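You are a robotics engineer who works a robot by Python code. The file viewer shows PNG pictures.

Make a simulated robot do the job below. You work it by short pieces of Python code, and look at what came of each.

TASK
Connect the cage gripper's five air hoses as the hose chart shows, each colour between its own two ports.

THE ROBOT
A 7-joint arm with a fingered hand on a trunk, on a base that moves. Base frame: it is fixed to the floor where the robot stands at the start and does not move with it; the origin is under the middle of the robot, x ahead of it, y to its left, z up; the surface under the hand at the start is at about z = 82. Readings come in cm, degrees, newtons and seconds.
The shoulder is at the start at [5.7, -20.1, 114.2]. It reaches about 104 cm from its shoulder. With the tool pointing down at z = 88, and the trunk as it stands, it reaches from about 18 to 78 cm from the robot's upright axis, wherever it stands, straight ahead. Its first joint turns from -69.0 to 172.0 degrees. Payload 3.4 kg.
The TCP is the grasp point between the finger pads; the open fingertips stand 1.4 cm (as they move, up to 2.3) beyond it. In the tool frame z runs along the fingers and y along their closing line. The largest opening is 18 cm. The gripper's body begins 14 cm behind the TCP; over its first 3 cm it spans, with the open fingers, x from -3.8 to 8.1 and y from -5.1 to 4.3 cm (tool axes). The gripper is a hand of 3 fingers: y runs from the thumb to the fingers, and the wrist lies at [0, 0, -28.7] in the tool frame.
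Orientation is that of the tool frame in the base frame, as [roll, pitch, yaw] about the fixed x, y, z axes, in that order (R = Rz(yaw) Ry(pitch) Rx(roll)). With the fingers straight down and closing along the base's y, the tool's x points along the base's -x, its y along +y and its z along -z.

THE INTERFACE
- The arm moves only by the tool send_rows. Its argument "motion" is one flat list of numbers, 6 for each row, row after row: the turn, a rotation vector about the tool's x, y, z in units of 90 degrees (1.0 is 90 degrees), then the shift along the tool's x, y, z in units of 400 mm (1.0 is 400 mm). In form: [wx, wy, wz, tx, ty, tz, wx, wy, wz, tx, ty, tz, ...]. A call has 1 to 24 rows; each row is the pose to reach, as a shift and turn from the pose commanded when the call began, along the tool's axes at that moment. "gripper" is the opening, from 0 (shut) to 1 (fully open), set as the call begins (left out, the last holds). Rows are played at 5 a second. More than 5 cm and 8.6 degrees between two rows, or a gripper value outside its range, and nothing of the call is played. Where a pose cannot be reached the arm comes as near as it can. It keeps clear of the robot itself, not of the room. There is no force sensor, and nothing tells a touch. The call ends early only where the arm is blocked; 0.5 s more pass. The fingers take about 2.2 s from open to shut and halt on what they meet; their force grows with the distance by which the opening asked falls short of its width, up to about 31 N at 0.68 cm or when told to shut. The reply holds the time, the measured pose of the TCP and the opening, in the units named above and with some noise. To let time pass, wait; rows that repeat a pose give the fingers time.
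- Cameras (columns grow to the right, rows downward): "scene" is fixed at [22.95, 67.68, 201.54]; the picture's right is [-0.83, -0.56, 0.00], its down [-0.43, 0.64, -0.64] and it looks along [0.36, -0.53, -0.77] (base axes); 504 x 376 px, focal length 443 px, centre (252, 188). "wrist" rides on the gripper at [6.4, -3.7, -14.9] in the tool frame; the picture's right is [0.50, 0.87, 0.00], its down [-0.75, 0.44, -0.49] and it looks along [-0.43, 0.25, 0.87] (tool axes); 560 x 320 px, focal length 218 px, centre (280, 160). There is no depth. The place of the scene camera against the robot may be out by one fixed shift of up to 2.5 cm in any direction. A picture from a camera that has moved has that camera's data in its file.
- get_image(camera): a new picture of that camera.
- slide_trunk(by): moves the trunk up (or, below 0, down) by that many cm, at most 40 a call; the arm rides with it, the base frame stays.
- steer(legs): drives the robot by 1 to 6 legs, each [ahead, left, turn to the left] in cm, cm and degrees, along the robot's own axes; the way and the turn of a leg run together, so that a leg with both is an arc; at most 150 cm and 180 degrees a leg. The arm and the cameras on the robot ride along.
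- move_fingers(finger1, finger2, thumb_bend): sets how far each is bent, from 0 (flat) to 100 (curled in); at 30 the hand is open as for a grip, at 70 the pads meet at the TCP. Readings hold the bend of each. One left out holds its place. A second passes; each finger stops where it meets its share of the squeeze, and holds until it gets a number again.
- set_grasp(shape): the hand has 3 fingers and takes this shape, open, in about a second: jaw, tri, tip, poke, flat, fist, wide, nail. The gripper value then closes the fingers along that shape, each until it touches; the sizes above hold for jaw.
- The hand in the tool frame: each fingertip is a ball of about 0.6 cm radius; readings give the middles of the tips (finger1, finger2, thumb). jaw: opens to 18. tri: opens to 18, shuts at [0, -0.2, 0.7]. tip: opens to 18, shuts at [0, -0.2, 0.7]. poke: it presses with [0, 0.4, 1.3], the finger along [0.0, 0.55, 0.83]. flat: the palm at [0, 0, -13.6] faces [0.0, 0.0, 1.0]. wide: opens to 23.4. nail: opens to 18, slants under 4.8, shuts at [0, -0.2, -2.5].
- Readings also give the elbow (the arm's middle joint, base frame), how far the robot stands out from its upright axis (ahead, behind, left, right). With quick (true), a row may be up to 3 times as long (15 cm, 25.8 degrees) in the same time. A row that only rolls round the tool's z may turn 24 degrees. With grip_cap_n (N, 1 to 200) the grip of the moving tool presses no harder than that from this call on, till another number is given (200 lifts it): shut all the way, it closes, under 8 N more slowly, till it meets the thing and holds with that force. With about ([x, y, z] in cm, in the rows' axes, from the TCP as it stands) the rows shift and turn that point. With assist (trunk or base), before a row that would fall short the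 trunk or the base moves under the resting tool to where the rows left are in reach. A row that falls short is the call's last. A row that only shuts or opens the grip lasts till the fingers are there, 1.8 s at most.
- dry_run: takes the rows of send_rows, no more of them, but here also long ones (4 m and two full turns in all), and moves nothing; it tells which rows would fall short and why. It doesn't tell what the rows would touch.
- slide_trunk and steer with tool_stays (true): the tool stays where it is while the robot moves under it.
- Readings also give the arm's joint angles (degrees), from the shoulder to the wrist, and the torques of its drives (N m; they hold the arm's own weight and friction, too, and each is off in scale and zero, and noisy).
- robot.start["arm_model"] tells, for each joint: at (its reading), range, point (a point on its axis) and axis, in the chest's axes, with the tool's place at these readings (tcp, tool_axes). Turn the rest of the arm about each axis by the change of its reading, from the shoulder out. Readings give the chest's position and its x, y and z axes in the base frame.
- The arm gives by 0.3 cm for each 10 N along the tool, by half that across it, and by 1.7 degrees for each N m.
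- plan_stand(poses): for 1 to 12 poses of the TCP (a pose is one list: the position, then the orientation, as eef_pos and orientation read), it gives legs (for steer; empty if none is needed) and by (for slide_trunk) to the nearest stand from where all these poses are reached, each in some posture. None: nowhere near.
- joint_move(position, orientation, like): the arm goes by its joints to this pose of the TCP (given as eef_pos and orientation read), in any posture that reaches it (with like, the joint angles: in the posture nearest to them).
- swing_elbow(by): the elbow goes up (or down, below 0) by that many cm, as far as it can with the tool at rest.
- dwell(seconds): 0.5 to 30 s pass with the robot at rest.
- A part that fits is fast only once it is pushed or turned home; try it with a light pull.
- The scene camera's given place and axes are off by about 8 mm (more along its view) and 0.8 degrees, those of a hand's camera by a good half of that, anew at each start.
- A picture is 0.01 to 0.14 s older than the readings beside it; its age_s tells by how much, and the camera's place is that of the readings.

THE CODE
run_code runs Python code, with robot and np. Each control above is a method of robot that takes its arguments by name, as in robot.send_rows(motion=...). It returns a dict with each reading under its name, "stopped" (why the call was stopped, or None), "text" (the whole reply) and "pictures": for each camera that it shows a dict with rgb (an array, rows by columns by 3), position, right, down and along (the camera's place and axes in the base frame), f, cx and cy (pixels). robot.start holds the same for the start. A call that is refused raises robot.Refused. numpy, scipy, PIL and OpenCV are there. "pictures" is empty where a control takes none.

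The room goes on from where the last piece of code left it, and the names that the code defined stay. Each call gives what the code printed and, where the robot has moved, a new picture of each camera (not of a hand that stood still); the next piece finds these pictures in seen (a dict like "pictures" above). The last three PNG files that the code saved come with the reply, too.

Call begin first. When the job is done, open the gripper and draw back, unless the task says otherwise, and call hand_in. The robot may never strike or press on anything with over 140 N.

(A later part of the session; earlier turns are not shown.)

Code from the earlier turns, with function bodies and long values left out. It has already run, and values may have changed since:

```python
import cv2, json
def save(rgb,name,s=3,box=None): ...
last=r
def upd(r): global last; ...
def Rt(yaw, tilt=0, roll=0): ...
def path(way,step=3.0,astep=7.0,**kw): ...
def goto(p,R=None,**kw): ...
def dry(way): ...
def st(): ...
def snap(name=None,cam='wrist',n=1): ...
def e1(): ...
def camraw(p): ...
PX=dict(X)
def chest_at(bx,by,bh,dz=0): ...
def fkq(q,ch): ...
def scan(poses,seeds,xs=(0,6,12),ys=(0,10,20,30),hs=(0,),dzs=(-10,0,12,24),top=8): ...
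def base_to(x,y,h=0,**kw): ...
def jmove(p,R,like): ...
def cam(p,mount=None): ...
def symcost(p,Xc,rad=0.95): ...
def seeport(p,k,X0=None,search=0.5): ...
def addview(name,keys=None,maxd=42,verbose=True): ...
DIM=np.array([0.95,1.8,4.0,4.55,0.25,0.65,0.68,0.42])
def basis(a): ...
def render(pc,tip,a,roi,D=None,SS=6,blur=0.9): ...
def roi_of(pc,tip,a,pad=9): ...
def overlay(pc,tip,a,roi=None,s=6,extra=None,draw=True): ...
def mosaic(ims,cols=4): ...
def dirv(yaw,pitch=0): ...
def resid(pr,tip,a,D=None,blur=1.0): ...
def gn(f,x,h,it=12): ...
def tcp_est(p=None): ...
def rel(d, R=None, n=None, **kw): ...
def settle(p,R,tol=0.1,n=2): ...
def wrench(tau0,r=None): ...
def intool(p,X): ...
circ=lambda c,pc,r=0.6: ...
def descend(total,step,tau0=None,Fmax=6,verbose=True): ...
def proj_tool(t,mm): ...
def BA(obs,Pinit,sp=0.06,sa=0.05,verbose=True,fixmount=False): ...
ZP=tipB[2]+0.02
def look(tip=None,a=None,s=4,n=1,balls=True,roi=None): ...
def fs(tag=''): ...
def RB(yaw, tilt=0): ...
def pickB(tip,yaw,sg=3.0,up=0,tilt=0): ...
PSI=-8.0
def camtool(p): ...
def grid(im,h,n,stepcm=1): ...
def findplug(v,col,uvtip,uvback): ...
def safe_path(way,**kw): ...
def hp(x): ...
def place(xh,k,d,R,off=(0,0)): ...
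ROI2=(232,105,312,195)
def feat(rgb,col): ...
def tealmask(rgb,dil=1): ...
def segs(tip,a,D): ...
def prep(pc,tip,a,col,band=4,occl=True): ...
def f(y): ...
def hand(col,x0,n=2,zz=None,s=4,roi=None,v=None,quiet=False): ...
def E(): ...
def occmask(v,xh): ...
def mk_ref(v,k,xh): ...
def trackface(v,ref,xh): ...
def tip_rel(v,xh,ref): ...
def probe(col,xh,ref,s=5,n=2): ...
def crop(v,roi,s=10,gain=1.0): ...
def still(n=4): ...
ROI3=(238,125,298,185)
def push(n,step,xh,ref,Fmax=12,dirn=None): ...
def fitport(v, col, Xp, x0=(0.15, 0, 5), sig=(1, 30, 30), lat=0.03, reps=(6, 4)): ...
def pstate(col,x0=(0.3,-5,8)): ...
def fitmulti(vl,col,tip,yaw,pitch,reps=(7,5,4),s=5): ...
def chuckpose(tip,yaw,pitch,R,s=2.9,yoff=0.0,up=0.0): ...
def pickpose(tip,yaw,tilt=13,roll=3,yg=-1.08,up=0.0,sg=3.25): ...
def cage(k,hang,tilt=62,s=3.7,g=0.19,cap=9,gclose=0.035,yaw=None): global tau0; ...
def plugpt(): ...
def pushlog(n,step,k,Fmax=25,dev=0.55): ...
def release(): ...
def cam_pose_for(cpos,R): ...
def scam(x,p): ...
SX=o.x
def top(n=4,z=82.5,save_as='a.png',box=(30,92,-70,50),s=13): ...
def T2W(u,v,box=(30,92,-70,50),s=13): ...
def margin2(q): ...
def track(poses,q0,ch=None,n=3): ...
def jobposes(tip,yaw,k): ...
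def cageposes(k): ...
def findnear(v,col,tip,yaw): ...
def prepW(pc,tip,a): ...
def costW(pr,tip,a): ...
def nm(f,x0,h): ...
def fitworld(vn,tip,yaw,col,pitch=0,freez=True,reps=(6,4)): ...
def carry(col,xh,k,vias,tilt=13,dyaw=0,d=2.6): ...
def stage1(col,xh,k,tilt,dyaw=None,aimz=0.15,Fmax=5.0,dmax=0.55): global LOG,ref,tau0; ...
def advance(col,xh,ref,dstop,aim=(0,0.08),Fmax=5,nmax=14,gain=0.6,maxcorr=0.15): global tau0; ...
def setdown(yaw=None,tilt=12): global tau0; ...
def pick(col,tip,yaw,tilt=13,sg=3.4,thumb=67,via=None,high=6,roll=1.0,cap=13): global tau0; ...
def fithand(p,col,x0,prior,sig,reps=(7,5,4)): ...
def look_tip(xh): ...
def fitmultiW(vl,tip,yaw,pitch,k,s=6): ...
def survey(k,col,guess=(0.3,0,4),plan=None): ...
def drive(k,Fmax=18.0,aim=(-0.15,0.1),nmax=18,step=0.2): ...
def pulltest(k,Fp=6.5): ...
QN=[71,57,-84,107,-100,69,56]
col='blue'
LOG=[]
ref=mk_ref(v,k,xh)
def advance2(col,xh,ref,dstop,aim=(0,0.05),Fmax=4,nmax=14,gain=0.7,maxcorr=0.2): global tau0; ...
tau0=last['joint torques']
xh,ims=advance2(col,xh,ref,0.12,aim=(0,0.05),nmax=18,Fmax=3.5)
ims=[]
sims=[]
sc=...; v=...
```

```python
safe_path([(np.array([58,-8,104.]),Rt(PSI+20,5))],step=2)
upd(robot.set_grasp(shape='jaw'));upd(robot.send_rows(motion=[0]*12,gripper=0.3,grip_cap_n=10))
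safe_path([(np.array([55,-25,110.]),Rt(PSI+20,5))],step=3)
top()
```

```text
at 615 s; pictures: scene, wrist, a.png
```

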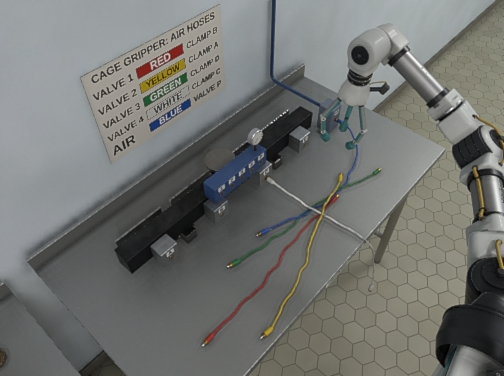

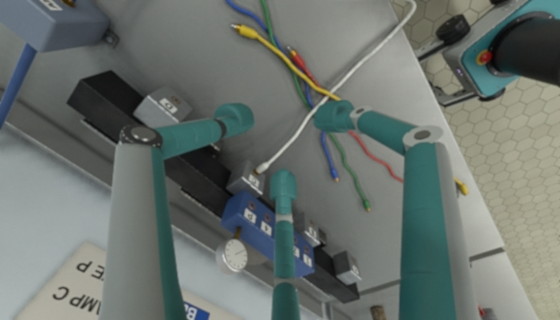

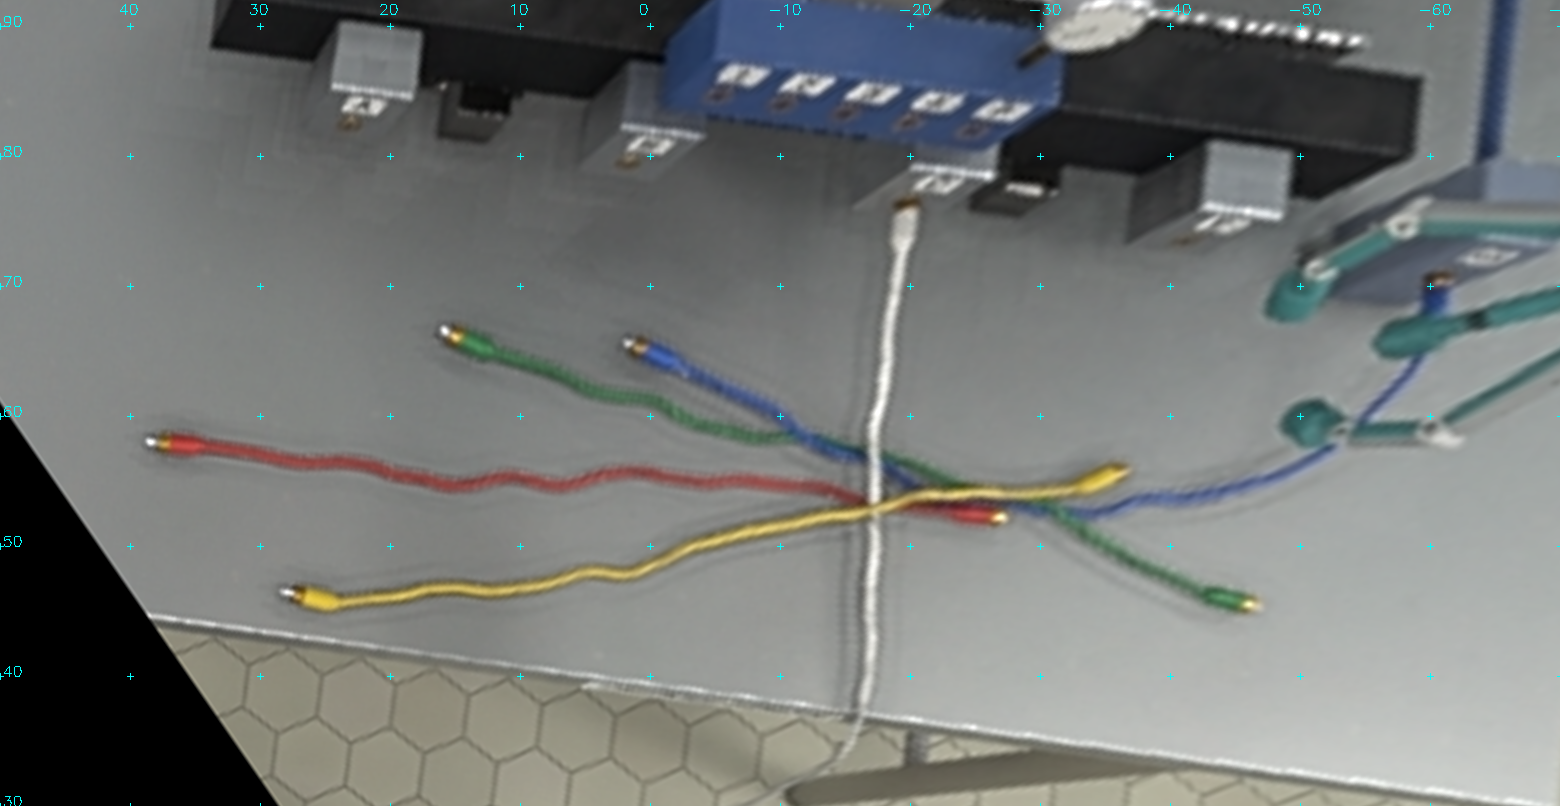

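```python
print('DIM',DIM,ROI2,ROI3)
tipg=np.array([65.7,2.1,ZP]);p,R=pickpose(tipg,72,13,1,sg=2.7)
res=scan([(p+[0,0,8],R),(p,R),(p+[0,0,1],Rt(72,50)),(p+[0,0,8],Rt(50,50)),(PX['P']-9*e1(),Rt(PSI,52)),(PX['P']-2.5*e1(),Rt(PSI,62))],[QN,last['joint angles']],xs=(0,4,8,12),ys=(18,25,33,40),dzs=(-10,0,10))
safe_path([(p+[-3,0,18],R),(p+[0,0,9],R)],step=2.5);st()
v=snap(n=3);tip,yaw,im=findnear(v,'blue',tipg,72)
save(im,'a.png',1.5)
```

```text
DIM [0.95 1.7  3.66 4.53 0.25 0.62 0.66 0.38] (232, 105, 312, 195) (238, 125, 298, 185)
28 (0, 33, 0, -10) [ 85.02  53.43 -88.43  63.88 -79.87  79.84  27.02] [  55.23   73.71  -50.42   94.37 -133.9    40.86  129.82] [ 27.96 -16.31 113.42] [ 14.45 -23.56 110.06]
28 (0, 33, 0, -10) [ 85.24  53.44 -88.82  63.88 -79.66  79.7   27.  ] [  55.28   73.72  -50.49   94.37 -133.9    40.85  129.84] [ 27.97 -16.32 113.49] [ 14.45 -23.56 110.07]
26 (4, 33, 0, -10) [ 83.94  59.42 -87.4   74.09 -81.04  79.13  31.23] [  49.26   79.51  -46.64  101.84 -135.21   40.69  134.83] [ 28.77 -18.82 113.41] [ 14.99 -24.74 111.57]
26 (4, 33, 0, -10) [ 84.26  59.43 -87.9   74.09 -80.82  78.95  31.21] [  49.36   79.52  -46.76  101.84 -135.21   40.68  134.86] [ 28.78 -18.82 113.5 ] [ 14.99 -24.74 111.59]
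25 (0, 40, 0, -10) [ 84.72  55.67 -88.08  56.31 -78.46  81.73  17.27] [  60.37   77.46  -58.79   84.78 -120.28   30.94  117.1 ] [ 26.81 -10.29 113.44] [ 12.92 -17.29 111.92]
25 (0, 40, 0, -10) [ 84.95  55.68 -88.52  56.32 -78.2   81.59  17.25] [  60.42   77.47  -58.86   84.78 -120.28   30.93  117.11] [ 26.81 -10.29 113.51] [ 12.92 -17.29 111.92]
24 (4, 40, 0, -10) [ 83.48  62.27 -86.9   67.13 -79.45  80.86  21.42] [  51.19   83.31  -51.55   92.24 -122.29   30.36  121.9 ] [ 27.18 -12.89 113.48] [ 13.23 -18.25 113.21]
24 (4, 40, 0, -10) [ 83.84  62.28 -87.48  67.14 -79.18  80.68  21.39] [  51.31   83.32  -51.68   92.24 -122.29   30.35  121.92] [ 27.18 -12.9  113.58] [ 13.24 -18.25 113.22]
pos [63.86, -0.62, 92.16] ori [179.0, 12.8, -108.0] w 5.44 q [59.7, 55.3, -49.6, 75.6, -99.2, 92.2, 31.2] base [4.48, 33.32, -0.2] trunk [-37.0, 17.2]
plug [66.07  2.16 82.7  64.8  -0.1 ] score 0.19 from guess [0.37 0.06 0.  ]
at 618 s; pictures: scene, wrist, a.png
```

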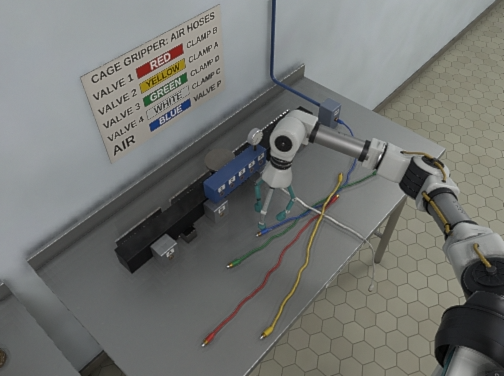

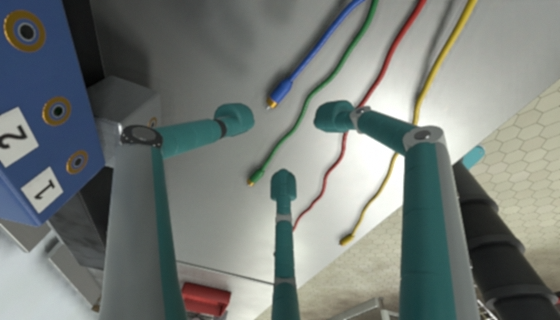

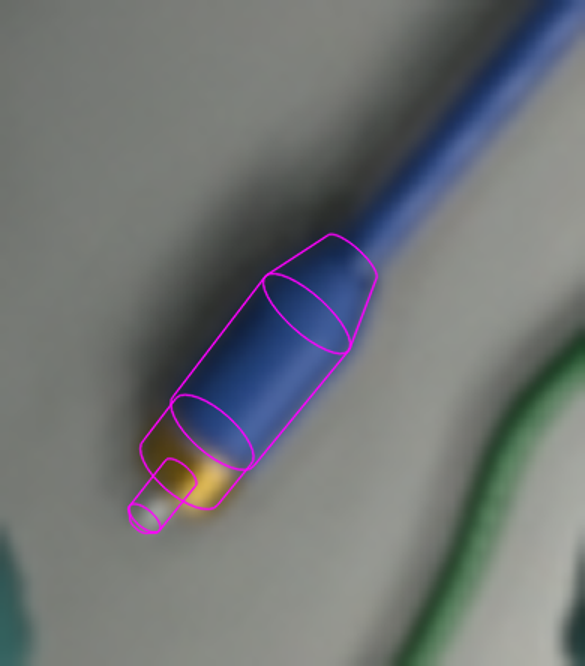

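```python
def pick2(col,tip,yaw,tilt=16,sg=2.8,thumb=67,via=None,high=3,roll=1.0,cap=13):
    global tau0
    upd(robot.send_rows(motion=[0]*6,grip_cap_n=cap))
    upd(robot.move_fingers(finger1=70,finger2=70,thumb_bend=60))
    p,R=pickpose(tip,yaw,tilt,roll,sg=sg,up=2.2)
    safe_path((via or [])+[(p+[0,0,high],R),(p,R)],step=2);settle(p,R,tol=0.15,n=1)
    v2=snap(n=2);x,s=fitworld([v2],tip,yaw,col,freez=False);print('refit',x,'res %.3f'%s,'moved',x[:3]-tip)
    ims=[overlay(cam(v2),x[:3],dirv(x[3]),ROI2,s=4)]
    if np.linalg.norm(x[:3]-tip)>0.9 or abs(x[3]-yaw)>12:
        save(mosaic(ims),'a.png',1.5);raise RuntimeError('plug not where expected')
    tip=x[:3].copy();yaw=x[3]
    p,R=pickpose(tip,yaw,tilt,roll,sg=sg,up=1.1);settle(p,R,tol=0.08)
    rel([0,0,-0.55]);tau0=last['joint torques']
    for i in range(12):
        rel([0,0,-0.08]);F=wrench(tau0)
        if F[2]>3.2 : break
    v=snap();print('touch z',round(tcp_est(v)[0][2],2),'nominal',round(p[2]-1.1,2),'F',F.round(1),'plug in tool',intool(v,tip-dirv(yaw)*sg))
    ims.append(crop(v,ROI2,4))
    for i in range(3):
        upd(robot.move_fingers(thumb_bend=thumb));upd(robot.dwell(seconds=0.5));fs()
        if last['fingertips'][2][1]>-2.15: break
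        rel([0,0,0.1])
    ims.append(crop(snap(),ROI2,4))
    return tip,yaw,ims
tip,yaw,ims=pick2('blue',tip,yaw)
save(mosaic(ims,3),'a.png',1.5)
```

```text
refit [66.17  2.14 82.69 63.29  0.2 ] res 0.053 moved [ 0.1  -0.02 -0.01]
touch z 83.53 nominal 83.66 F [-1.4 -0.6  5.2] plug in tool [-0.04 -1.13  0.87]
 [63.88, -0.33, 83.62] [70.0, 70.0, 62.0] [[0.58, 0.29, 0.74], [-0.7, 0.33, 0.6], [0.03, -2.72, 0.9]] 1.53 F [2.84 0.1  5.8 ]
 [63.67, -0.2, 83.54] [70.0, 70.0, 65.0] [[0.5, 0.43, 0.73], [-0.58, 0.33, 0.74], [0.03, -1.96, 0.79]] 0.85 F [ 0.67 -0.04  4.08]
at 634 s; pictures: scene, wrist, a.png
```

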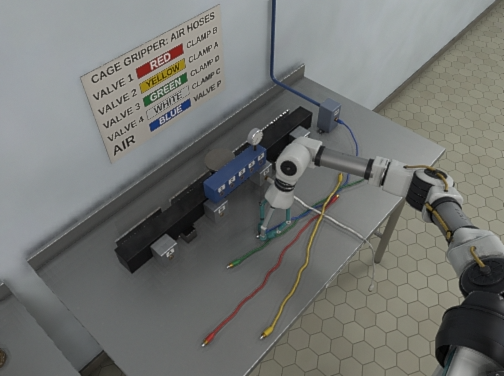

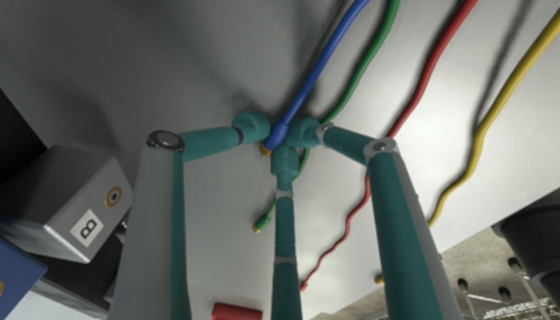

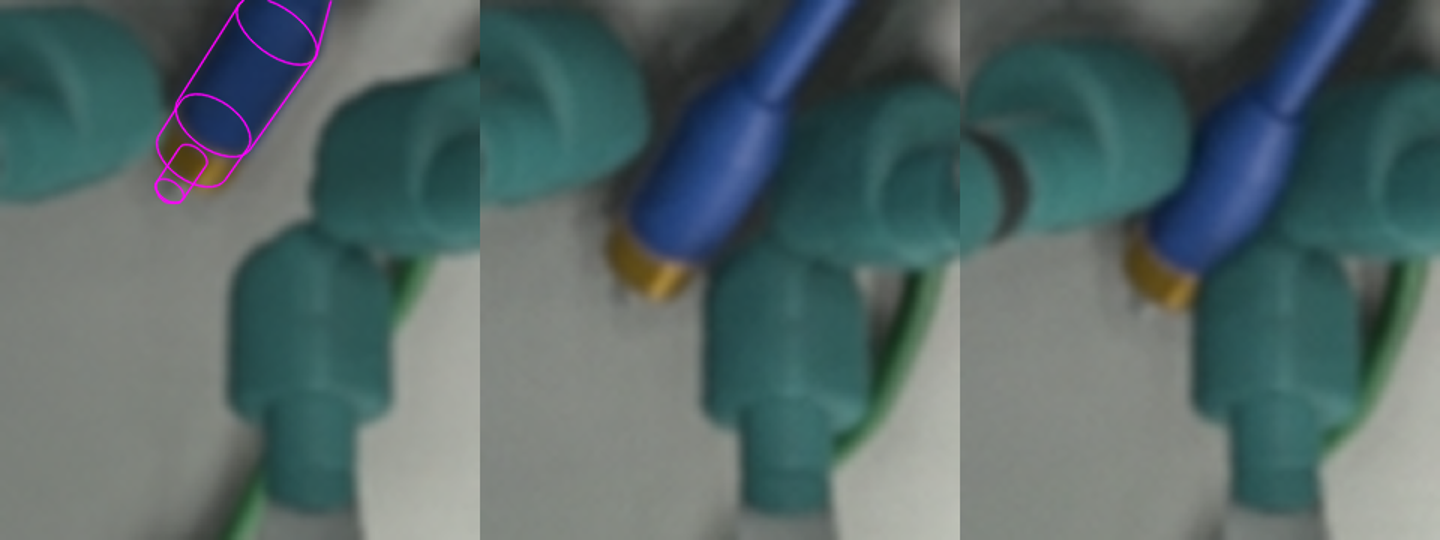

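```python
g=np.array([0,-0.7,0.85]);pe,Re=tcp_est();G0=pe+Re@g;print(G0)
rel([0,0,0.3],step=0.3);upd(robot.move_fingers(thumb_bend=67));fs()
ims=[crop(snap(),ROI2,4)]
def pivot_to(th,G0,yaw,th0=16,g=np.array([0,-0.7,0.85]),extra=0.3):
    R=Rt(yaw,th,1);G=G0+[0,0,extra+0.6*(np.sin(np.radians(th))-np.sin(np.radians(th0)))+0.008*(th-th0)]
    goto(G-R@g,R,step=0.5,astep=2.0)
    pe,Re=tcp_est();return pe+Re@g-G
for th in [23,30,37]:
    e=pivot_to(th,G0,yaw);print(th,e);fs();ims.append(crop(snap(),ROI2,4))
    if last['grip_width']<0.55: break
save(mosaic(ims,4),'a.png',1.3)
```

```text
[64.47 -0.27 82.67]
 [63.82, -0.16, 83.74] [69.0, 69.0, 66.0] [[0.5, 0.57, 0.91], [-0.51, 0.61, 0.73], [-0.02, -1.6, 0.83]] 0.73 F [ 1.43 -0.04  1.35]
23 [ 0.02  0.11 -0.09]
 [63.75, -0.18, 83.85] [69.0, 69.0, 67.0] [[0.48, 0.5, 0.91], [-0.72, 0.34, 0.83], [-0.02, -1.6, 0.83]] 0.76 F [ 2.94  2.26 -1.59]
30 [-0.08 -0.05 -0.08]
 [63.53, -0.34, 83.86] [69.0, 69.0, 67.0] [[0.48, 0.5, 0.91], [-0.72, 0.34, 0.83], [-0.02, -1.6, 0.83]] 0.76 F [ 5.69  4.51 -2.18]
37 [ 0.03 -0.06  0.04]
 [63.62, -0.57, 84.09] [69.0, 69.0, 67.0] [[0.48, 0.5, 0.91], [-0.72, 0.34, 0.83], [-0.02, -1.6, 0.83]] 0.76 F [ 7.4   4.47 -2.54]
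at 639 s; pictures: scene, wrist, a.png
```

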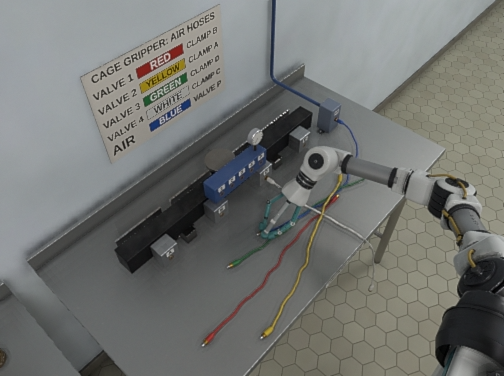

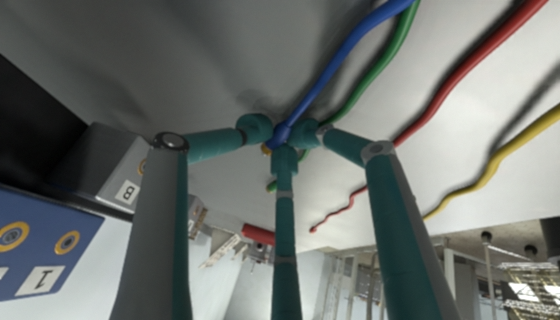

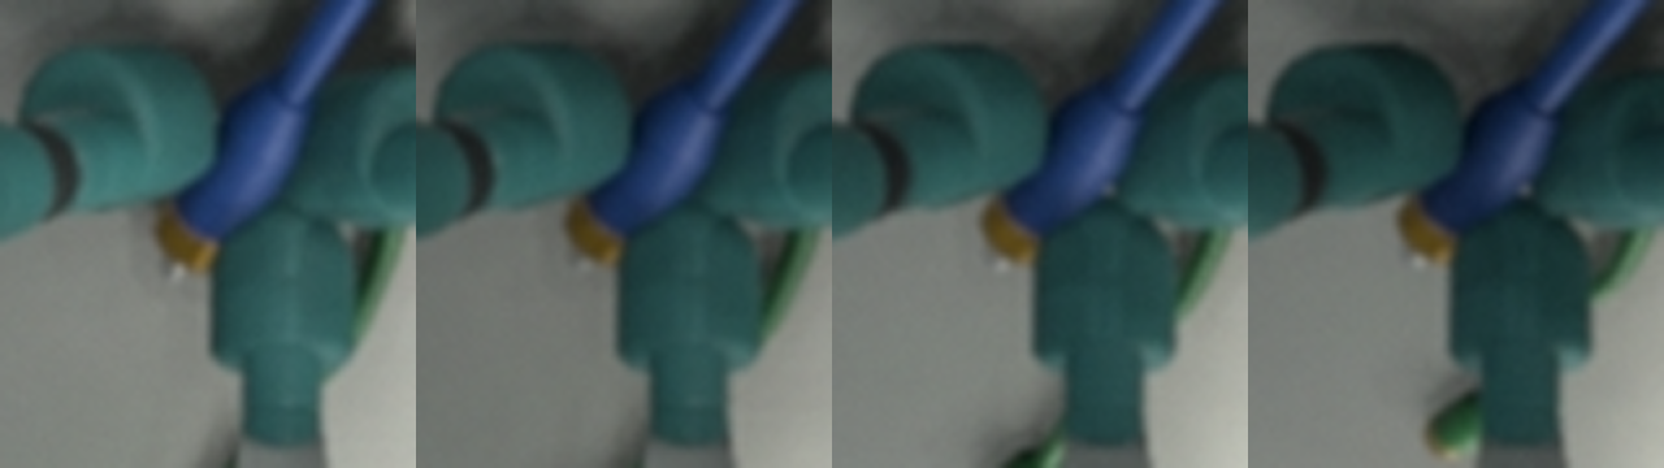

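```python
def hand2(col,x0,zz=0.85,s=6,v=None,quiet=False,tp=None):
    v=v or snap(n=3)
    x,sd=fithand(v,col,x0,[-0.5,zz,2.8,-5,x0[4] if tp is None else tp],[0.5,0.15,0.5,20,25])
    t,a=hp(x);pe,Re=tcp_est(v);w=Re@a
    if not quiet: print('hand',x,'res %.3f'%sd,'| world tip',pe+Re@t,'yaw %.1f pitch %.1f'%(np.degrees(np.arctan2(w[1],w[0])),np.degrees(np.arcsin(w[2]))))
    return x,overlay(camtool(v),t,a,ROI2,s=s),v
xh,im,v=hand2('blue',[-0.6,0.85,2.8,-5,22]);ims=[im]
for th in [44,50]:
    e=pivot_to(th,G0,yaw,extra=0.2);print(th,e);fs();xh,im,v=hand2('blue',xh);ims.append(im)
    if last['grip_width']<0.55: break
save(mosaic(ims,3),'a.png',1)
sc=snap(cam='scene',n=4);save(np.clip(sc['rgb'][160:260,230:350]*1.3,0,255).astype(np.uint8),'b.png',9)
```

```text
hand [-0.43  0.88  2.62 -1.41 20.54  1.84] res 0.082 | world tip [65.48  2.01 84.1 ] yaw 61.2 pitch 16.6
44 [ 0.1   0.09 -0.07]
 [63.6, -0.47, 83.82] [69.0, 69.0, 67.0] [[0.48, 0.5, 0.91], [-0.72, 0.34, 0.83], [-0.02, -1.6, 0.83]] 0.76 F [11.8   6.81 -4.23]
hand [-0.41  0.93  2.66 -1.65 25.26  0.86] res 0.081 | world tip [65.56  2.22 84.07] yaw 61.1 pitch 18.6
50 [0.06 0.13 0.12]
 [63.53, -0.56, 84.15] [69.0, 69.0, 67.0] [[0.48, 0.5, 0.91], [-0.72, 0.34, 0.83], [-0.02, -1.6, 0.83]] 0.76 F [13.16  7.04 -4.  ]
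hand [-0.38  1.    2.71 -1.99 26.1   2.92] res 0.087 | world tip [65.52  2.26 84.56] yaw 60.2 pitch 23.9
at 641 s; pictures: scene, wrist, a.png, b.png
```

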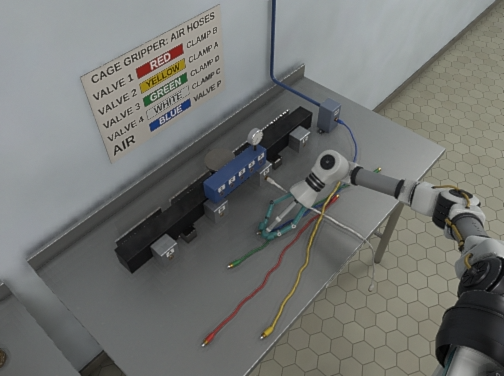

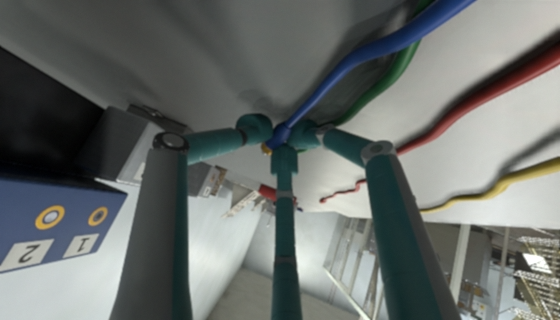

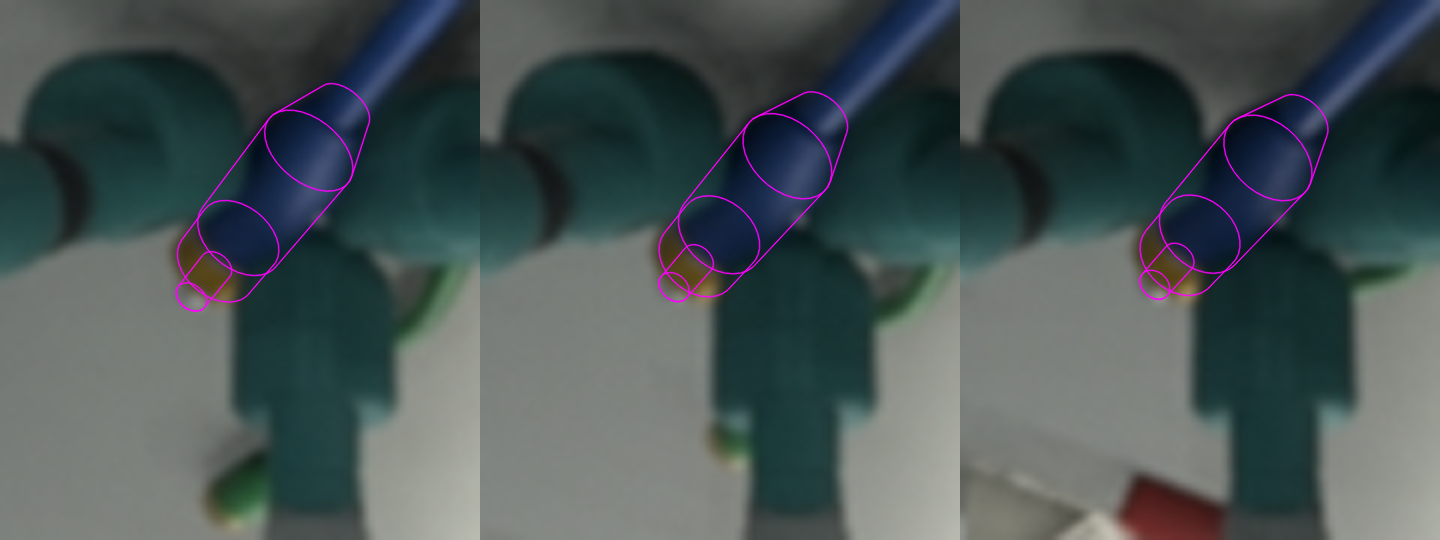

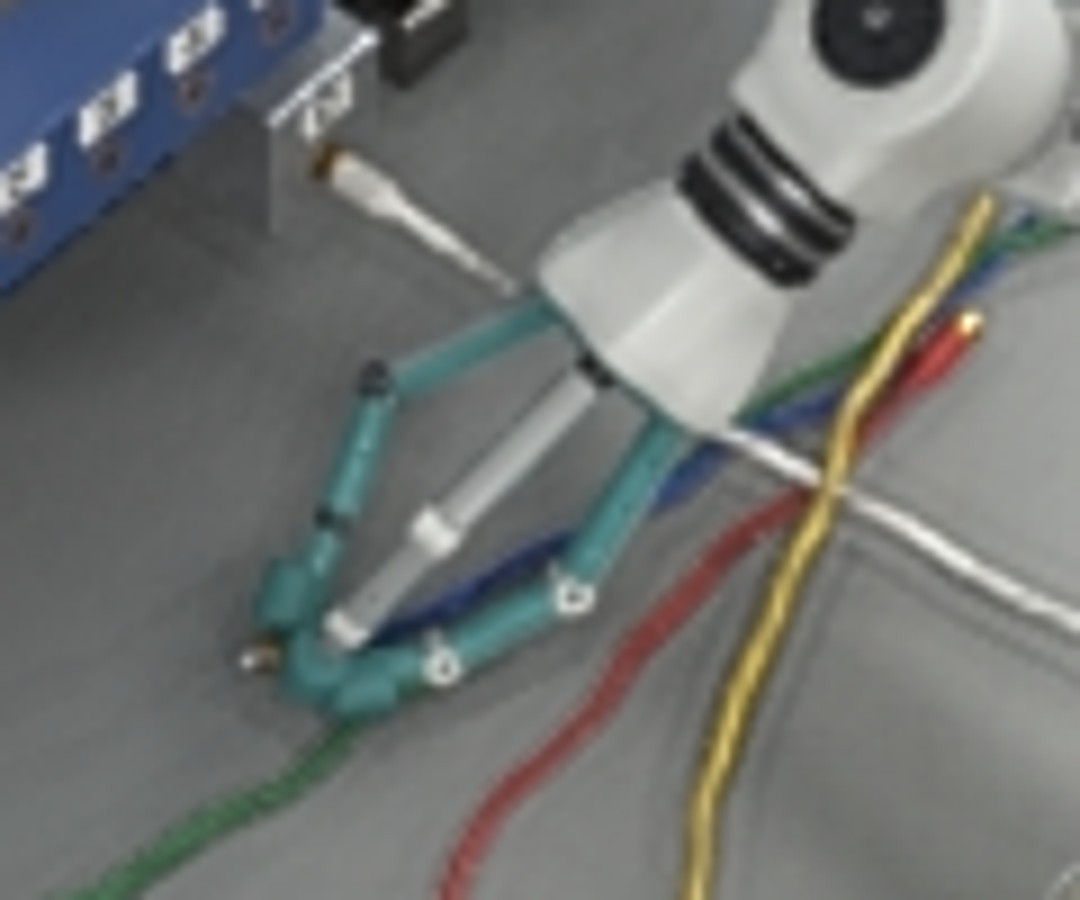

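```python
pe,Re=tcp_est()
ims=[]
for w in [(pe+[0,0,2.0],Rt(yaw,38)),(pe+[0,-0.5,5],Rt(yaw-5,29)),(np.array([63,-6,93.]),Rt(35,27))]:
    path([w],step=0.8,astep=3);fs()
    if last['grip_width']<0.55: raise RuntimeError('lost')
xh,im,v=hand2('blue',xh,zz=0.95);ims.append(im)
R=Rt(PSI-xh[3],xh[4]);p,_=place(xh,'P',5.6,R)
print(p,dry([(np.array([65,-11,96.]),Rt(10,26)),(p,R),place(xh,'P',-0.5,R)]))
for w in [(np.array([65,-11,96.]),Rt(10,26)),(p,R)]:
    path([w],step=0.8,astep=3);fs()
    if last['grip_width']<0.55: raise RuntimeError('lost')
xh,im,v=hand2('blue',xh,zz=0.95);ims.append(im)
save(mosaic(ims,3),'a.png',1)
```

```text
[63.6, -0.28, 86.19] [69.0, 69.0, 67.0] [[0.48, 0.5, 0.91], [-0.72, 0.34, 0.83], [-0.02, -1.6, 0.83]] 0.77 F [ 9.35  6.23 -4.25]
 [63.81, -0.97, 89.2] [69.0, 69.0, 67.0] [[0.5, 0.57, 1.03], [-0.72, 0.34, 0.83], [-0.02, -1.6, 0.83]] 0.77 F [ 4.15  4.38 -1.61]
 [62.77, -6.09, 93.07] [69.0, 69.0, 67.0] [[0.5, 0.57, 1.03], [-0.77, 0.43, 0.83], [-0.02, -1.6, 0.83]] 0.78 F [4.9  5.66 0.2 ]
hand [-0.42  0.95  2.68 -3.81 19.28  2.71] res 0.070 | world tip [65.67 -4.75 92.53] yaw 31.1 pitch 7.8
[ 67.1  -13.27  96.34] every row is in reach
fingertips at the last pose, as now bent (base frame): [[73.1, -13.4, 95.1], [74.2, -13.7, 95.7], [73.3, -15.7, 95.4]]
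 [65.01, -11.0, 95.79] [69.0, 69.0, 67.0] [[0.5, 0.57, 1.03], [-0.75, 0.4, 0.69], [-0.02, -1.6, 0.83]] 0.78 F [ 3.49  4.44 -0.  ]
 [67.07, -13.18, 96.4] [69.0, 69.0, 67.0] [[0.5, 0.57, 1.03], [-0.58, 0.36, 0.7], [-0.02, -1.6, 0.83]] 0.79 F [-2.34  1.02  1.38]
hand [-0.42  0.99  2.65 -3.99 11.17  9.02] res 0.055 | world tip [ 69.94 -13.99  95.77] yaw -8.5 pitch 8.2
at 651 s; pictures: scene, wrist, a.png
```

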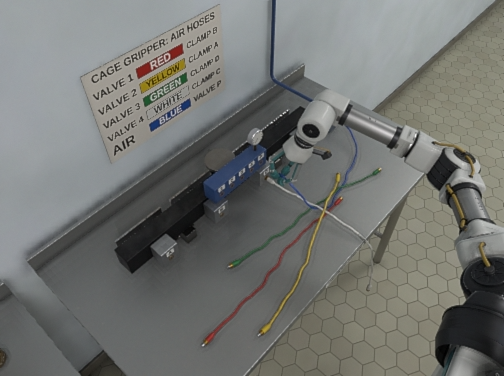

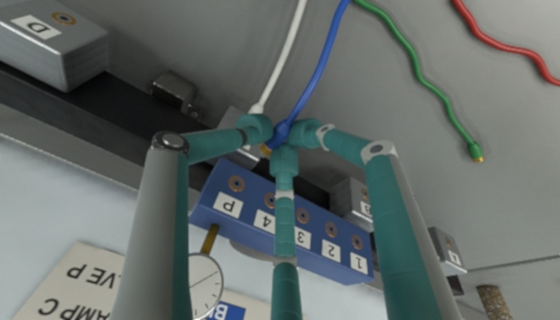

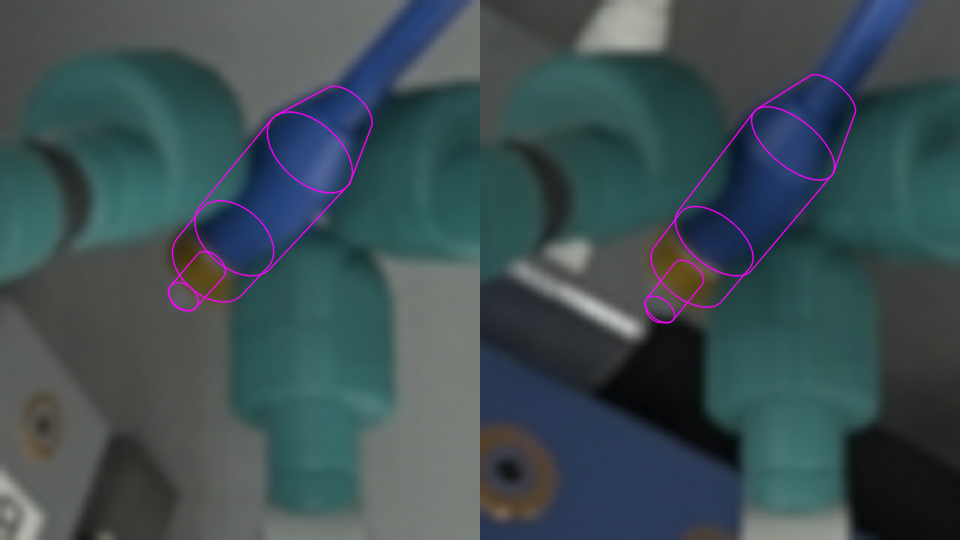

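```python
for w in [(np.array([64.5,-9,94.]),Rt(20,17)),(np.array([63.5,-4,89.]),Rt(48,14)),(np.array([63.8,-0.4,85.2]),Rt(yaw,13,1))]:
    path([w],step=0.9,astep=3);fs()
    if last['grip_width']<0.55: raise RuntimeError('lost')
xh,im,v=hand2('blue',xh,zz=0.95);ims=[im]
for th in [20,30,40,50]:
    e=pivot_to(th,G0,yaw,extra=0.15);print(th,e,last['fingertips'])
    if last['grip_width']<0.55: raise RuntimeError('lost')
xh,im,v=hand2('blue',np.r_[xh[:4],22,0],zz=0.95);ims.append(im)
upd(robot.move_fingers(thumb_bend=66));fs();xh,im,v=hand2('blue',xh,zz=0.95);ims.append(im)
save(mosaic(ims,3),'a.png',1)
```

```text
[64.5, -9.08, 93.91] [69.0, 69.0, 67.0] [[0.5, 0.57, 1.03], [-0.7, 0.45, 0.65], [-0.02, -1.6, 0.83]] 0.79 F [0.34 1.99 1.66]
 [63.55, -3.97, 88.98] [69.0, 69.0, 67.0] [[0.5, 0.57, 1.03], [-0.7, 0.45, 0.65], [-0.02, -1.6, 0.83]] 0.79 F [0.18 0.98 1.05]
 [63.79, -0.27, 85.29] [69.0, 69.0, 67.0] [[0.5, 0.57, 1.03], [-0.6, 0.37, 0.7], [-0.02, -1.6, 0.83]] 0.79 F [-1.32 -0.33  0.42]
hand [-0.41  1.03  2.7  -4.41 15.77  8.26] res 0.075 | world tip [65.57  2.14 84.1 ] yaw 58.9 pitch -3.3
20 [ 0.06 -0.14  0.04] [[0.51, 0.58, 0.96], [-0.73, 0.39, 0.74], [-0.02, -1.6, 0.83]]
30 [-0.05 -0.01  0.03] [[0.46, 0.61, 0.97], [-0.57, 0.54, 0.79], [0.0, -1.54, 0.85]]
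40 [-0.01 -0.03 -0.08] [[0.61, 0.73, 0.96], [-0.57, 0.54, 0.79], [-0.06, -1.49, 0.74]]
50 [ 0.06 -0.03  0.14] [[0.61, 0.73, 0.96], [-0.57, 0.54, 0.79], [-0.06, -1.49, 0.74]]
hand [-0.3   1.02  2.58 -2.84 32.69  1.46] res 0.087 | world tip [65.46  2.14 84.19] yaw 59.9 pitch 17.3
 [63.53, -0.63, 84.01] [69.0, 69.0, 67.0] [[0.49, 0.49, 0.99], [-0.58, 0.42, 0.86], [0.04, -1.69, 0.81]] 0.81 F [12.72  6.95 -1.93]
hand [-0.55  1.39  1.91  1.28 56.79  7.09] res 0.084 | world tip [65.32  1.9  82.91] yaw 64.6 pitch -6.6
at 666 s; pictures: scene, wrist, a.png
```

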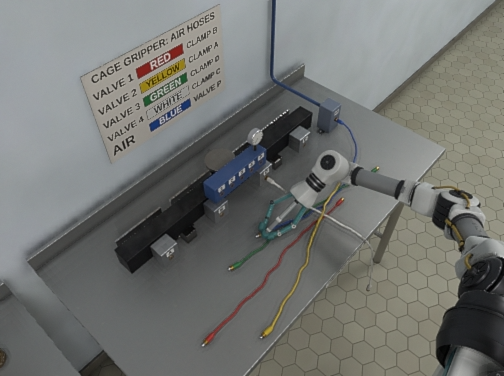

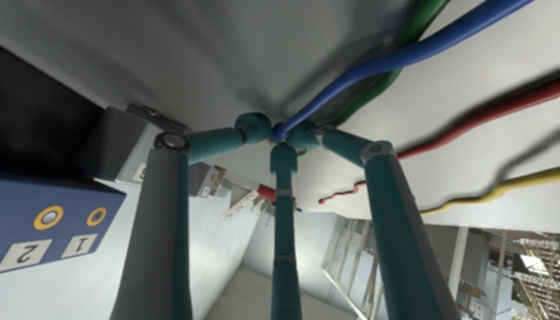

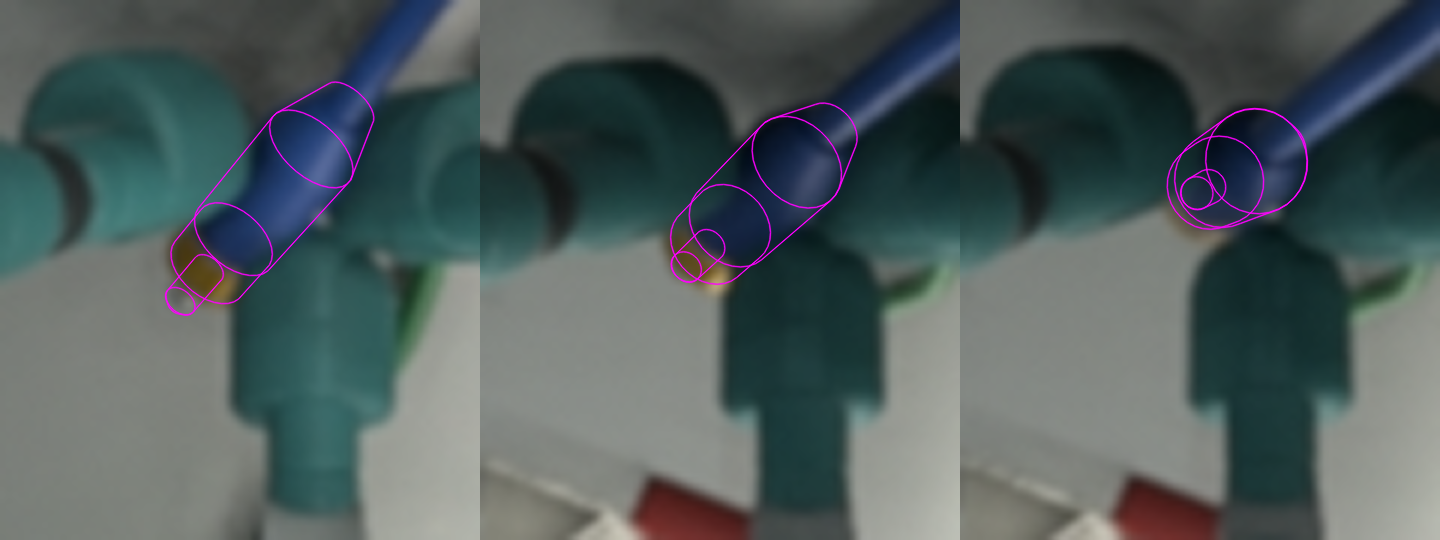

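```python
def tipcircles(v,r=0.6):
    ct=camtool(v);return [circ(np.array(t),ct) for t in last['fingertips']]
def hview(xh=None,s=6,n=2,v=None):
    v=v or snap(n=n);t,a=hp(xh if xh is not None else [0,0,3,0,0])
    im=overlay(camtool(v),t,a,ROI2,s=s,extra=tipcircles(v),draw=xh is not None)
    return np.clip(im.astype(float)*1.7,0,255).astype(np.uint8)
ims=[hview()]
upd(robot.move_fingers(thumb_bend=68,finger1=70,finger2=69));fs();ims.append(hview())
rel([0,0,1.0],step=0.4);fs();ims.append(hview())
rel([0,0,1.5],step=0.5);fs();ims.append(hview())
save(mosaic(ims,4),'a.png',1)
sc=snap(cam='scene',n=4);save(np.clip(sc['rgb'][190:260,230:320]*1.3,0,255).astype(np.uint8),'b.png',10)
```

```text
[63.75, -0.44, 84.31] [68.0, 69.0, 68.0] [[0.79, 0.81, 0.81], [-0.64, 0.53, 0.7], [0.02, -1.11, 0.72]] 0.66 F [15.57  8.4   0.72]
 [63.7, -0.42, 85.01] [65.0, 69.0, 68.0] [[1.47, 0.61, 0.93], [-0.64, 0.53, 0.7], [-0.04, -0.89, 0.69]] 0.65 F [14.66  8.24 -4.85]
 [63.54, -0.41, 86.47] [65.0, 69.0, 68.0] [[1.47, 0.61, 0.93], [-0.64, 0.53, 0.7], [-0.04, -0.89, 0.69]] 0.64 F [13.98  8.58 -5.48]
at 669 s; pictures: scene, wrist, a.png, b.png
```

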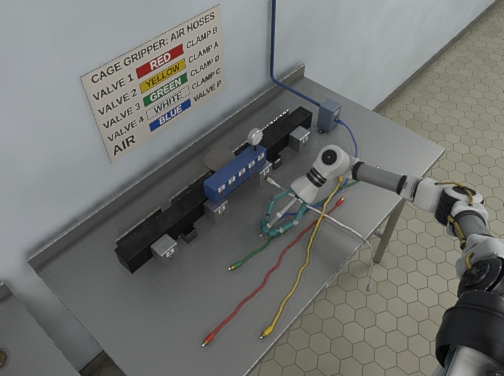

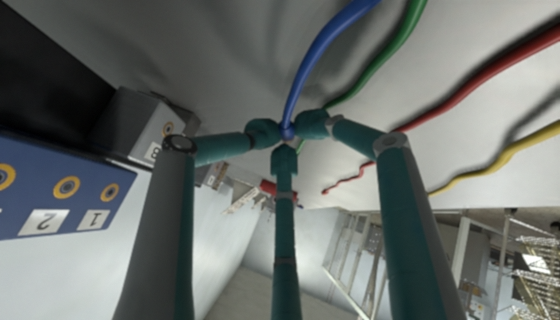

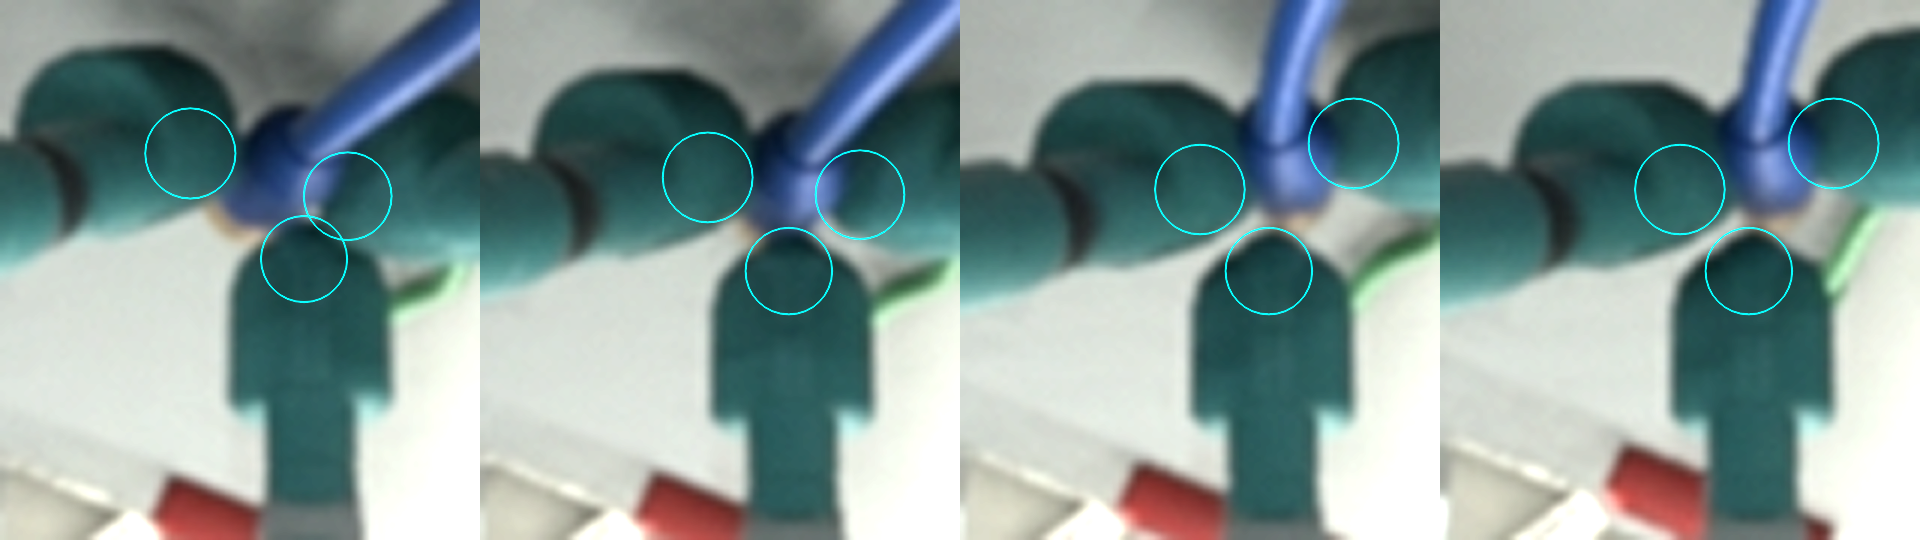

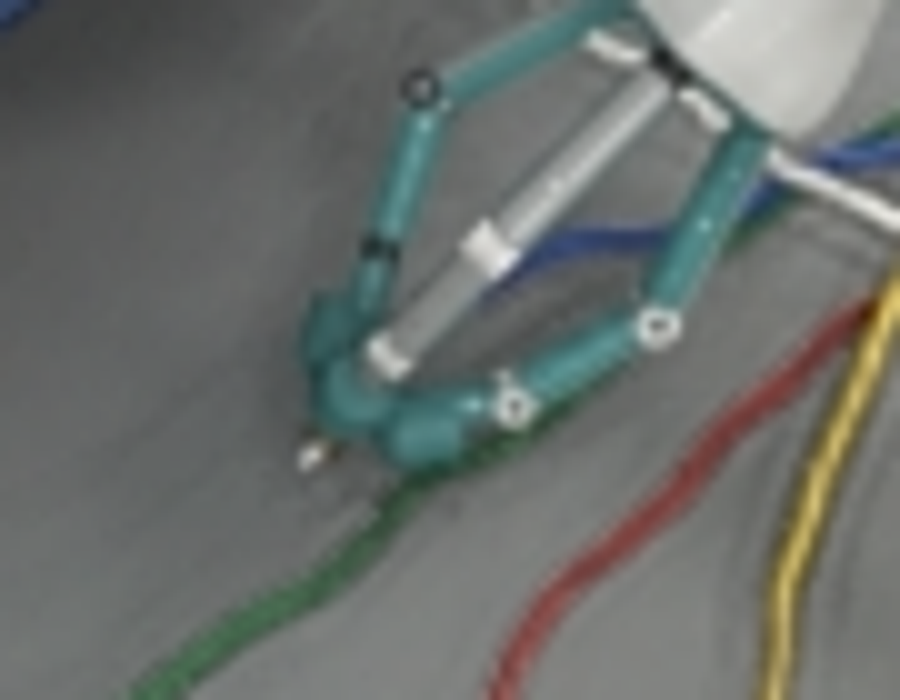

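```python
v=snap(n=4);scc=scam(SX,sc);wc=cam(v)
pe,Re=tcp_est(v)
def tri2(c1,u1,c2,u2):
    def rr(c,u):
        d=np.array(c['along'])+np.array(c['right'])*(u[0]-c['cx'])/c['f']+np.array(c['down'])*(u[1]-c['cy'])/c['f'];return np.array(c['position']),d/np.linalg.norm(d)
    (a,da),(b,db)=rr(c1,u1),rr(c2,u2)
    t=np.linalg.lstsq(np.c_[da,-db],b-a,rcond=None)[0]
    return a+da*t[0],np.linalg.norm(a+da*t[0]-b-db*t[1])
for n,us,uw in [('f1 dist',(513,407),(336,120)),('f1 mid',(658,326),(389,143)),('th dist',(378,247),(250,138)),('th mid',(423,88),(179,144)),('f2 dist',(388,357),(285,195)),('f2 mid',(488,250),(286,258))]:
    X,e=tri2(wc,uw,scc,(230+us[0]/10,190+us[1]/10));t=Re.T@(X-pe);print(n,t,'radial %.2f'%np.hypot(*t[:2]),'err %.2f'%e)
print(last['fingertips']);save(np.clip(v['rgb']*1.5,0,255).astype(np.uint8),'a.png',2.5)
```

```text
f1 dist [ 4.05  1.76 -1.63] radial 4.41 err 0.47
f1 mid [ 5.17  2.55 -6.47] radial 5.76 err 0.61
th dist [ 0.43 -2.66 -2.44] radial 2.69 err 0.38
th mid [ 0.43 -5.66 -6.54] radial 5.67 err 0.40
f2 dist [-2.9   1.95 -1.79] radial 3.50 err 0.01
f2 mid [-3.87  2.49 -6.61] radial 4.60 err 0.17
[[1.47, 0.61, 0.93], [-0.64, 0.53, 0.7], [-0.04, -0.89, 0.69]]
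at 669 s; pictures: a.png
```

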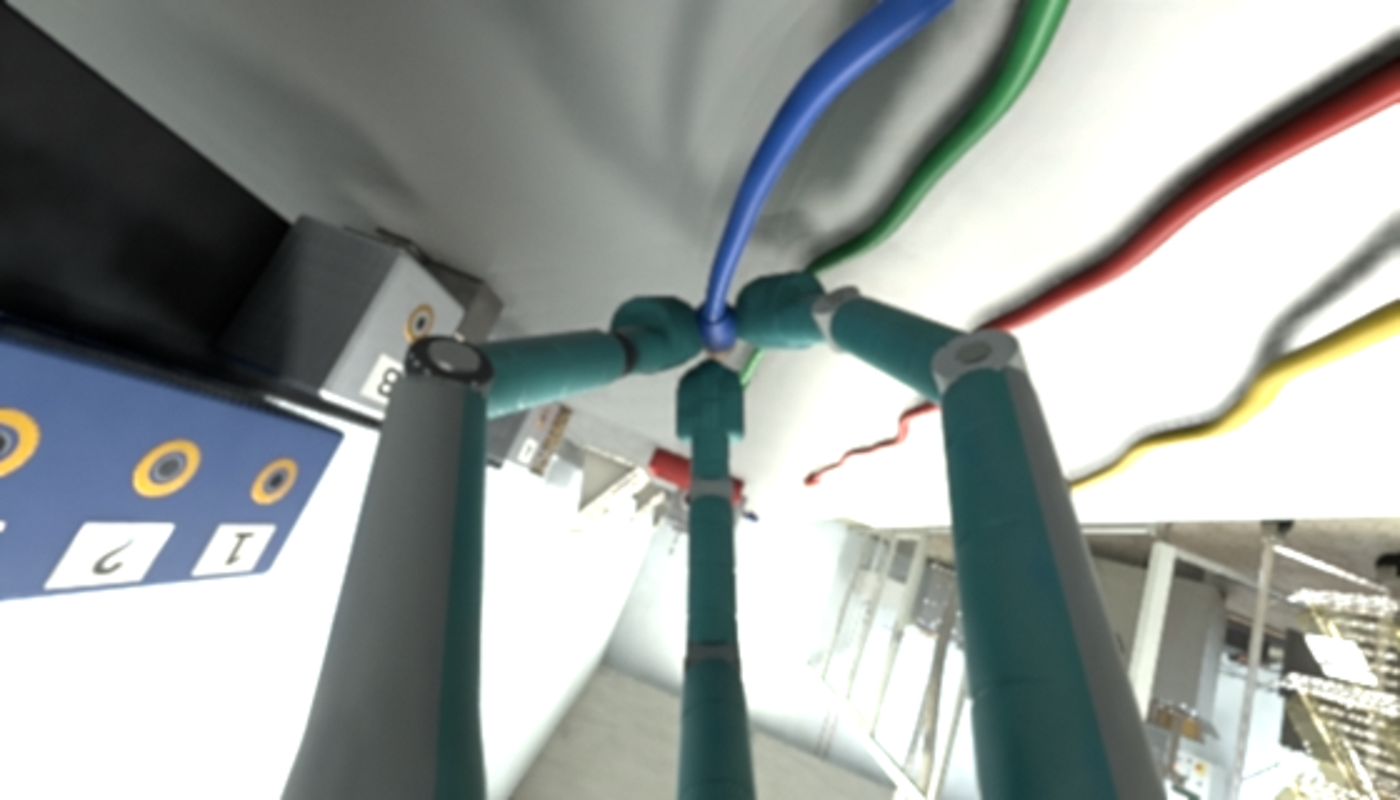

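```python
rel([0,0,-2.1],step=0.5)
upd(robot.move_fingers(thumb_bend=60,finger1=62,finger2=62));fs()
rel([0,0,2.5],step=0.6)
p,R=pickpose(tip,yaw,18,1,sg=2.9)
safe_path([(p+[0,0,7],R)],step=1.5)
v=snap(n=3);tip,yaw,im=findnear(v,'blue',tip,yaw);save(im,'a.png',1.2)
```

```text
[63.73, -0.35, 84.64] [66.0, 62.0, 60.0] [[1.36, 0.87, 0.6], [-1.98, 1.19, 0.68], [-0.03, -2.93, 0.66]] 2.38 F [15.74  7.55 -0.01]
plug [65.49  2.45 82.7  67.54  0.12] score 0.18 from guess [-0.68  0.31  0.01]
at 674 s; pictures: scene, wrist, a.png
```

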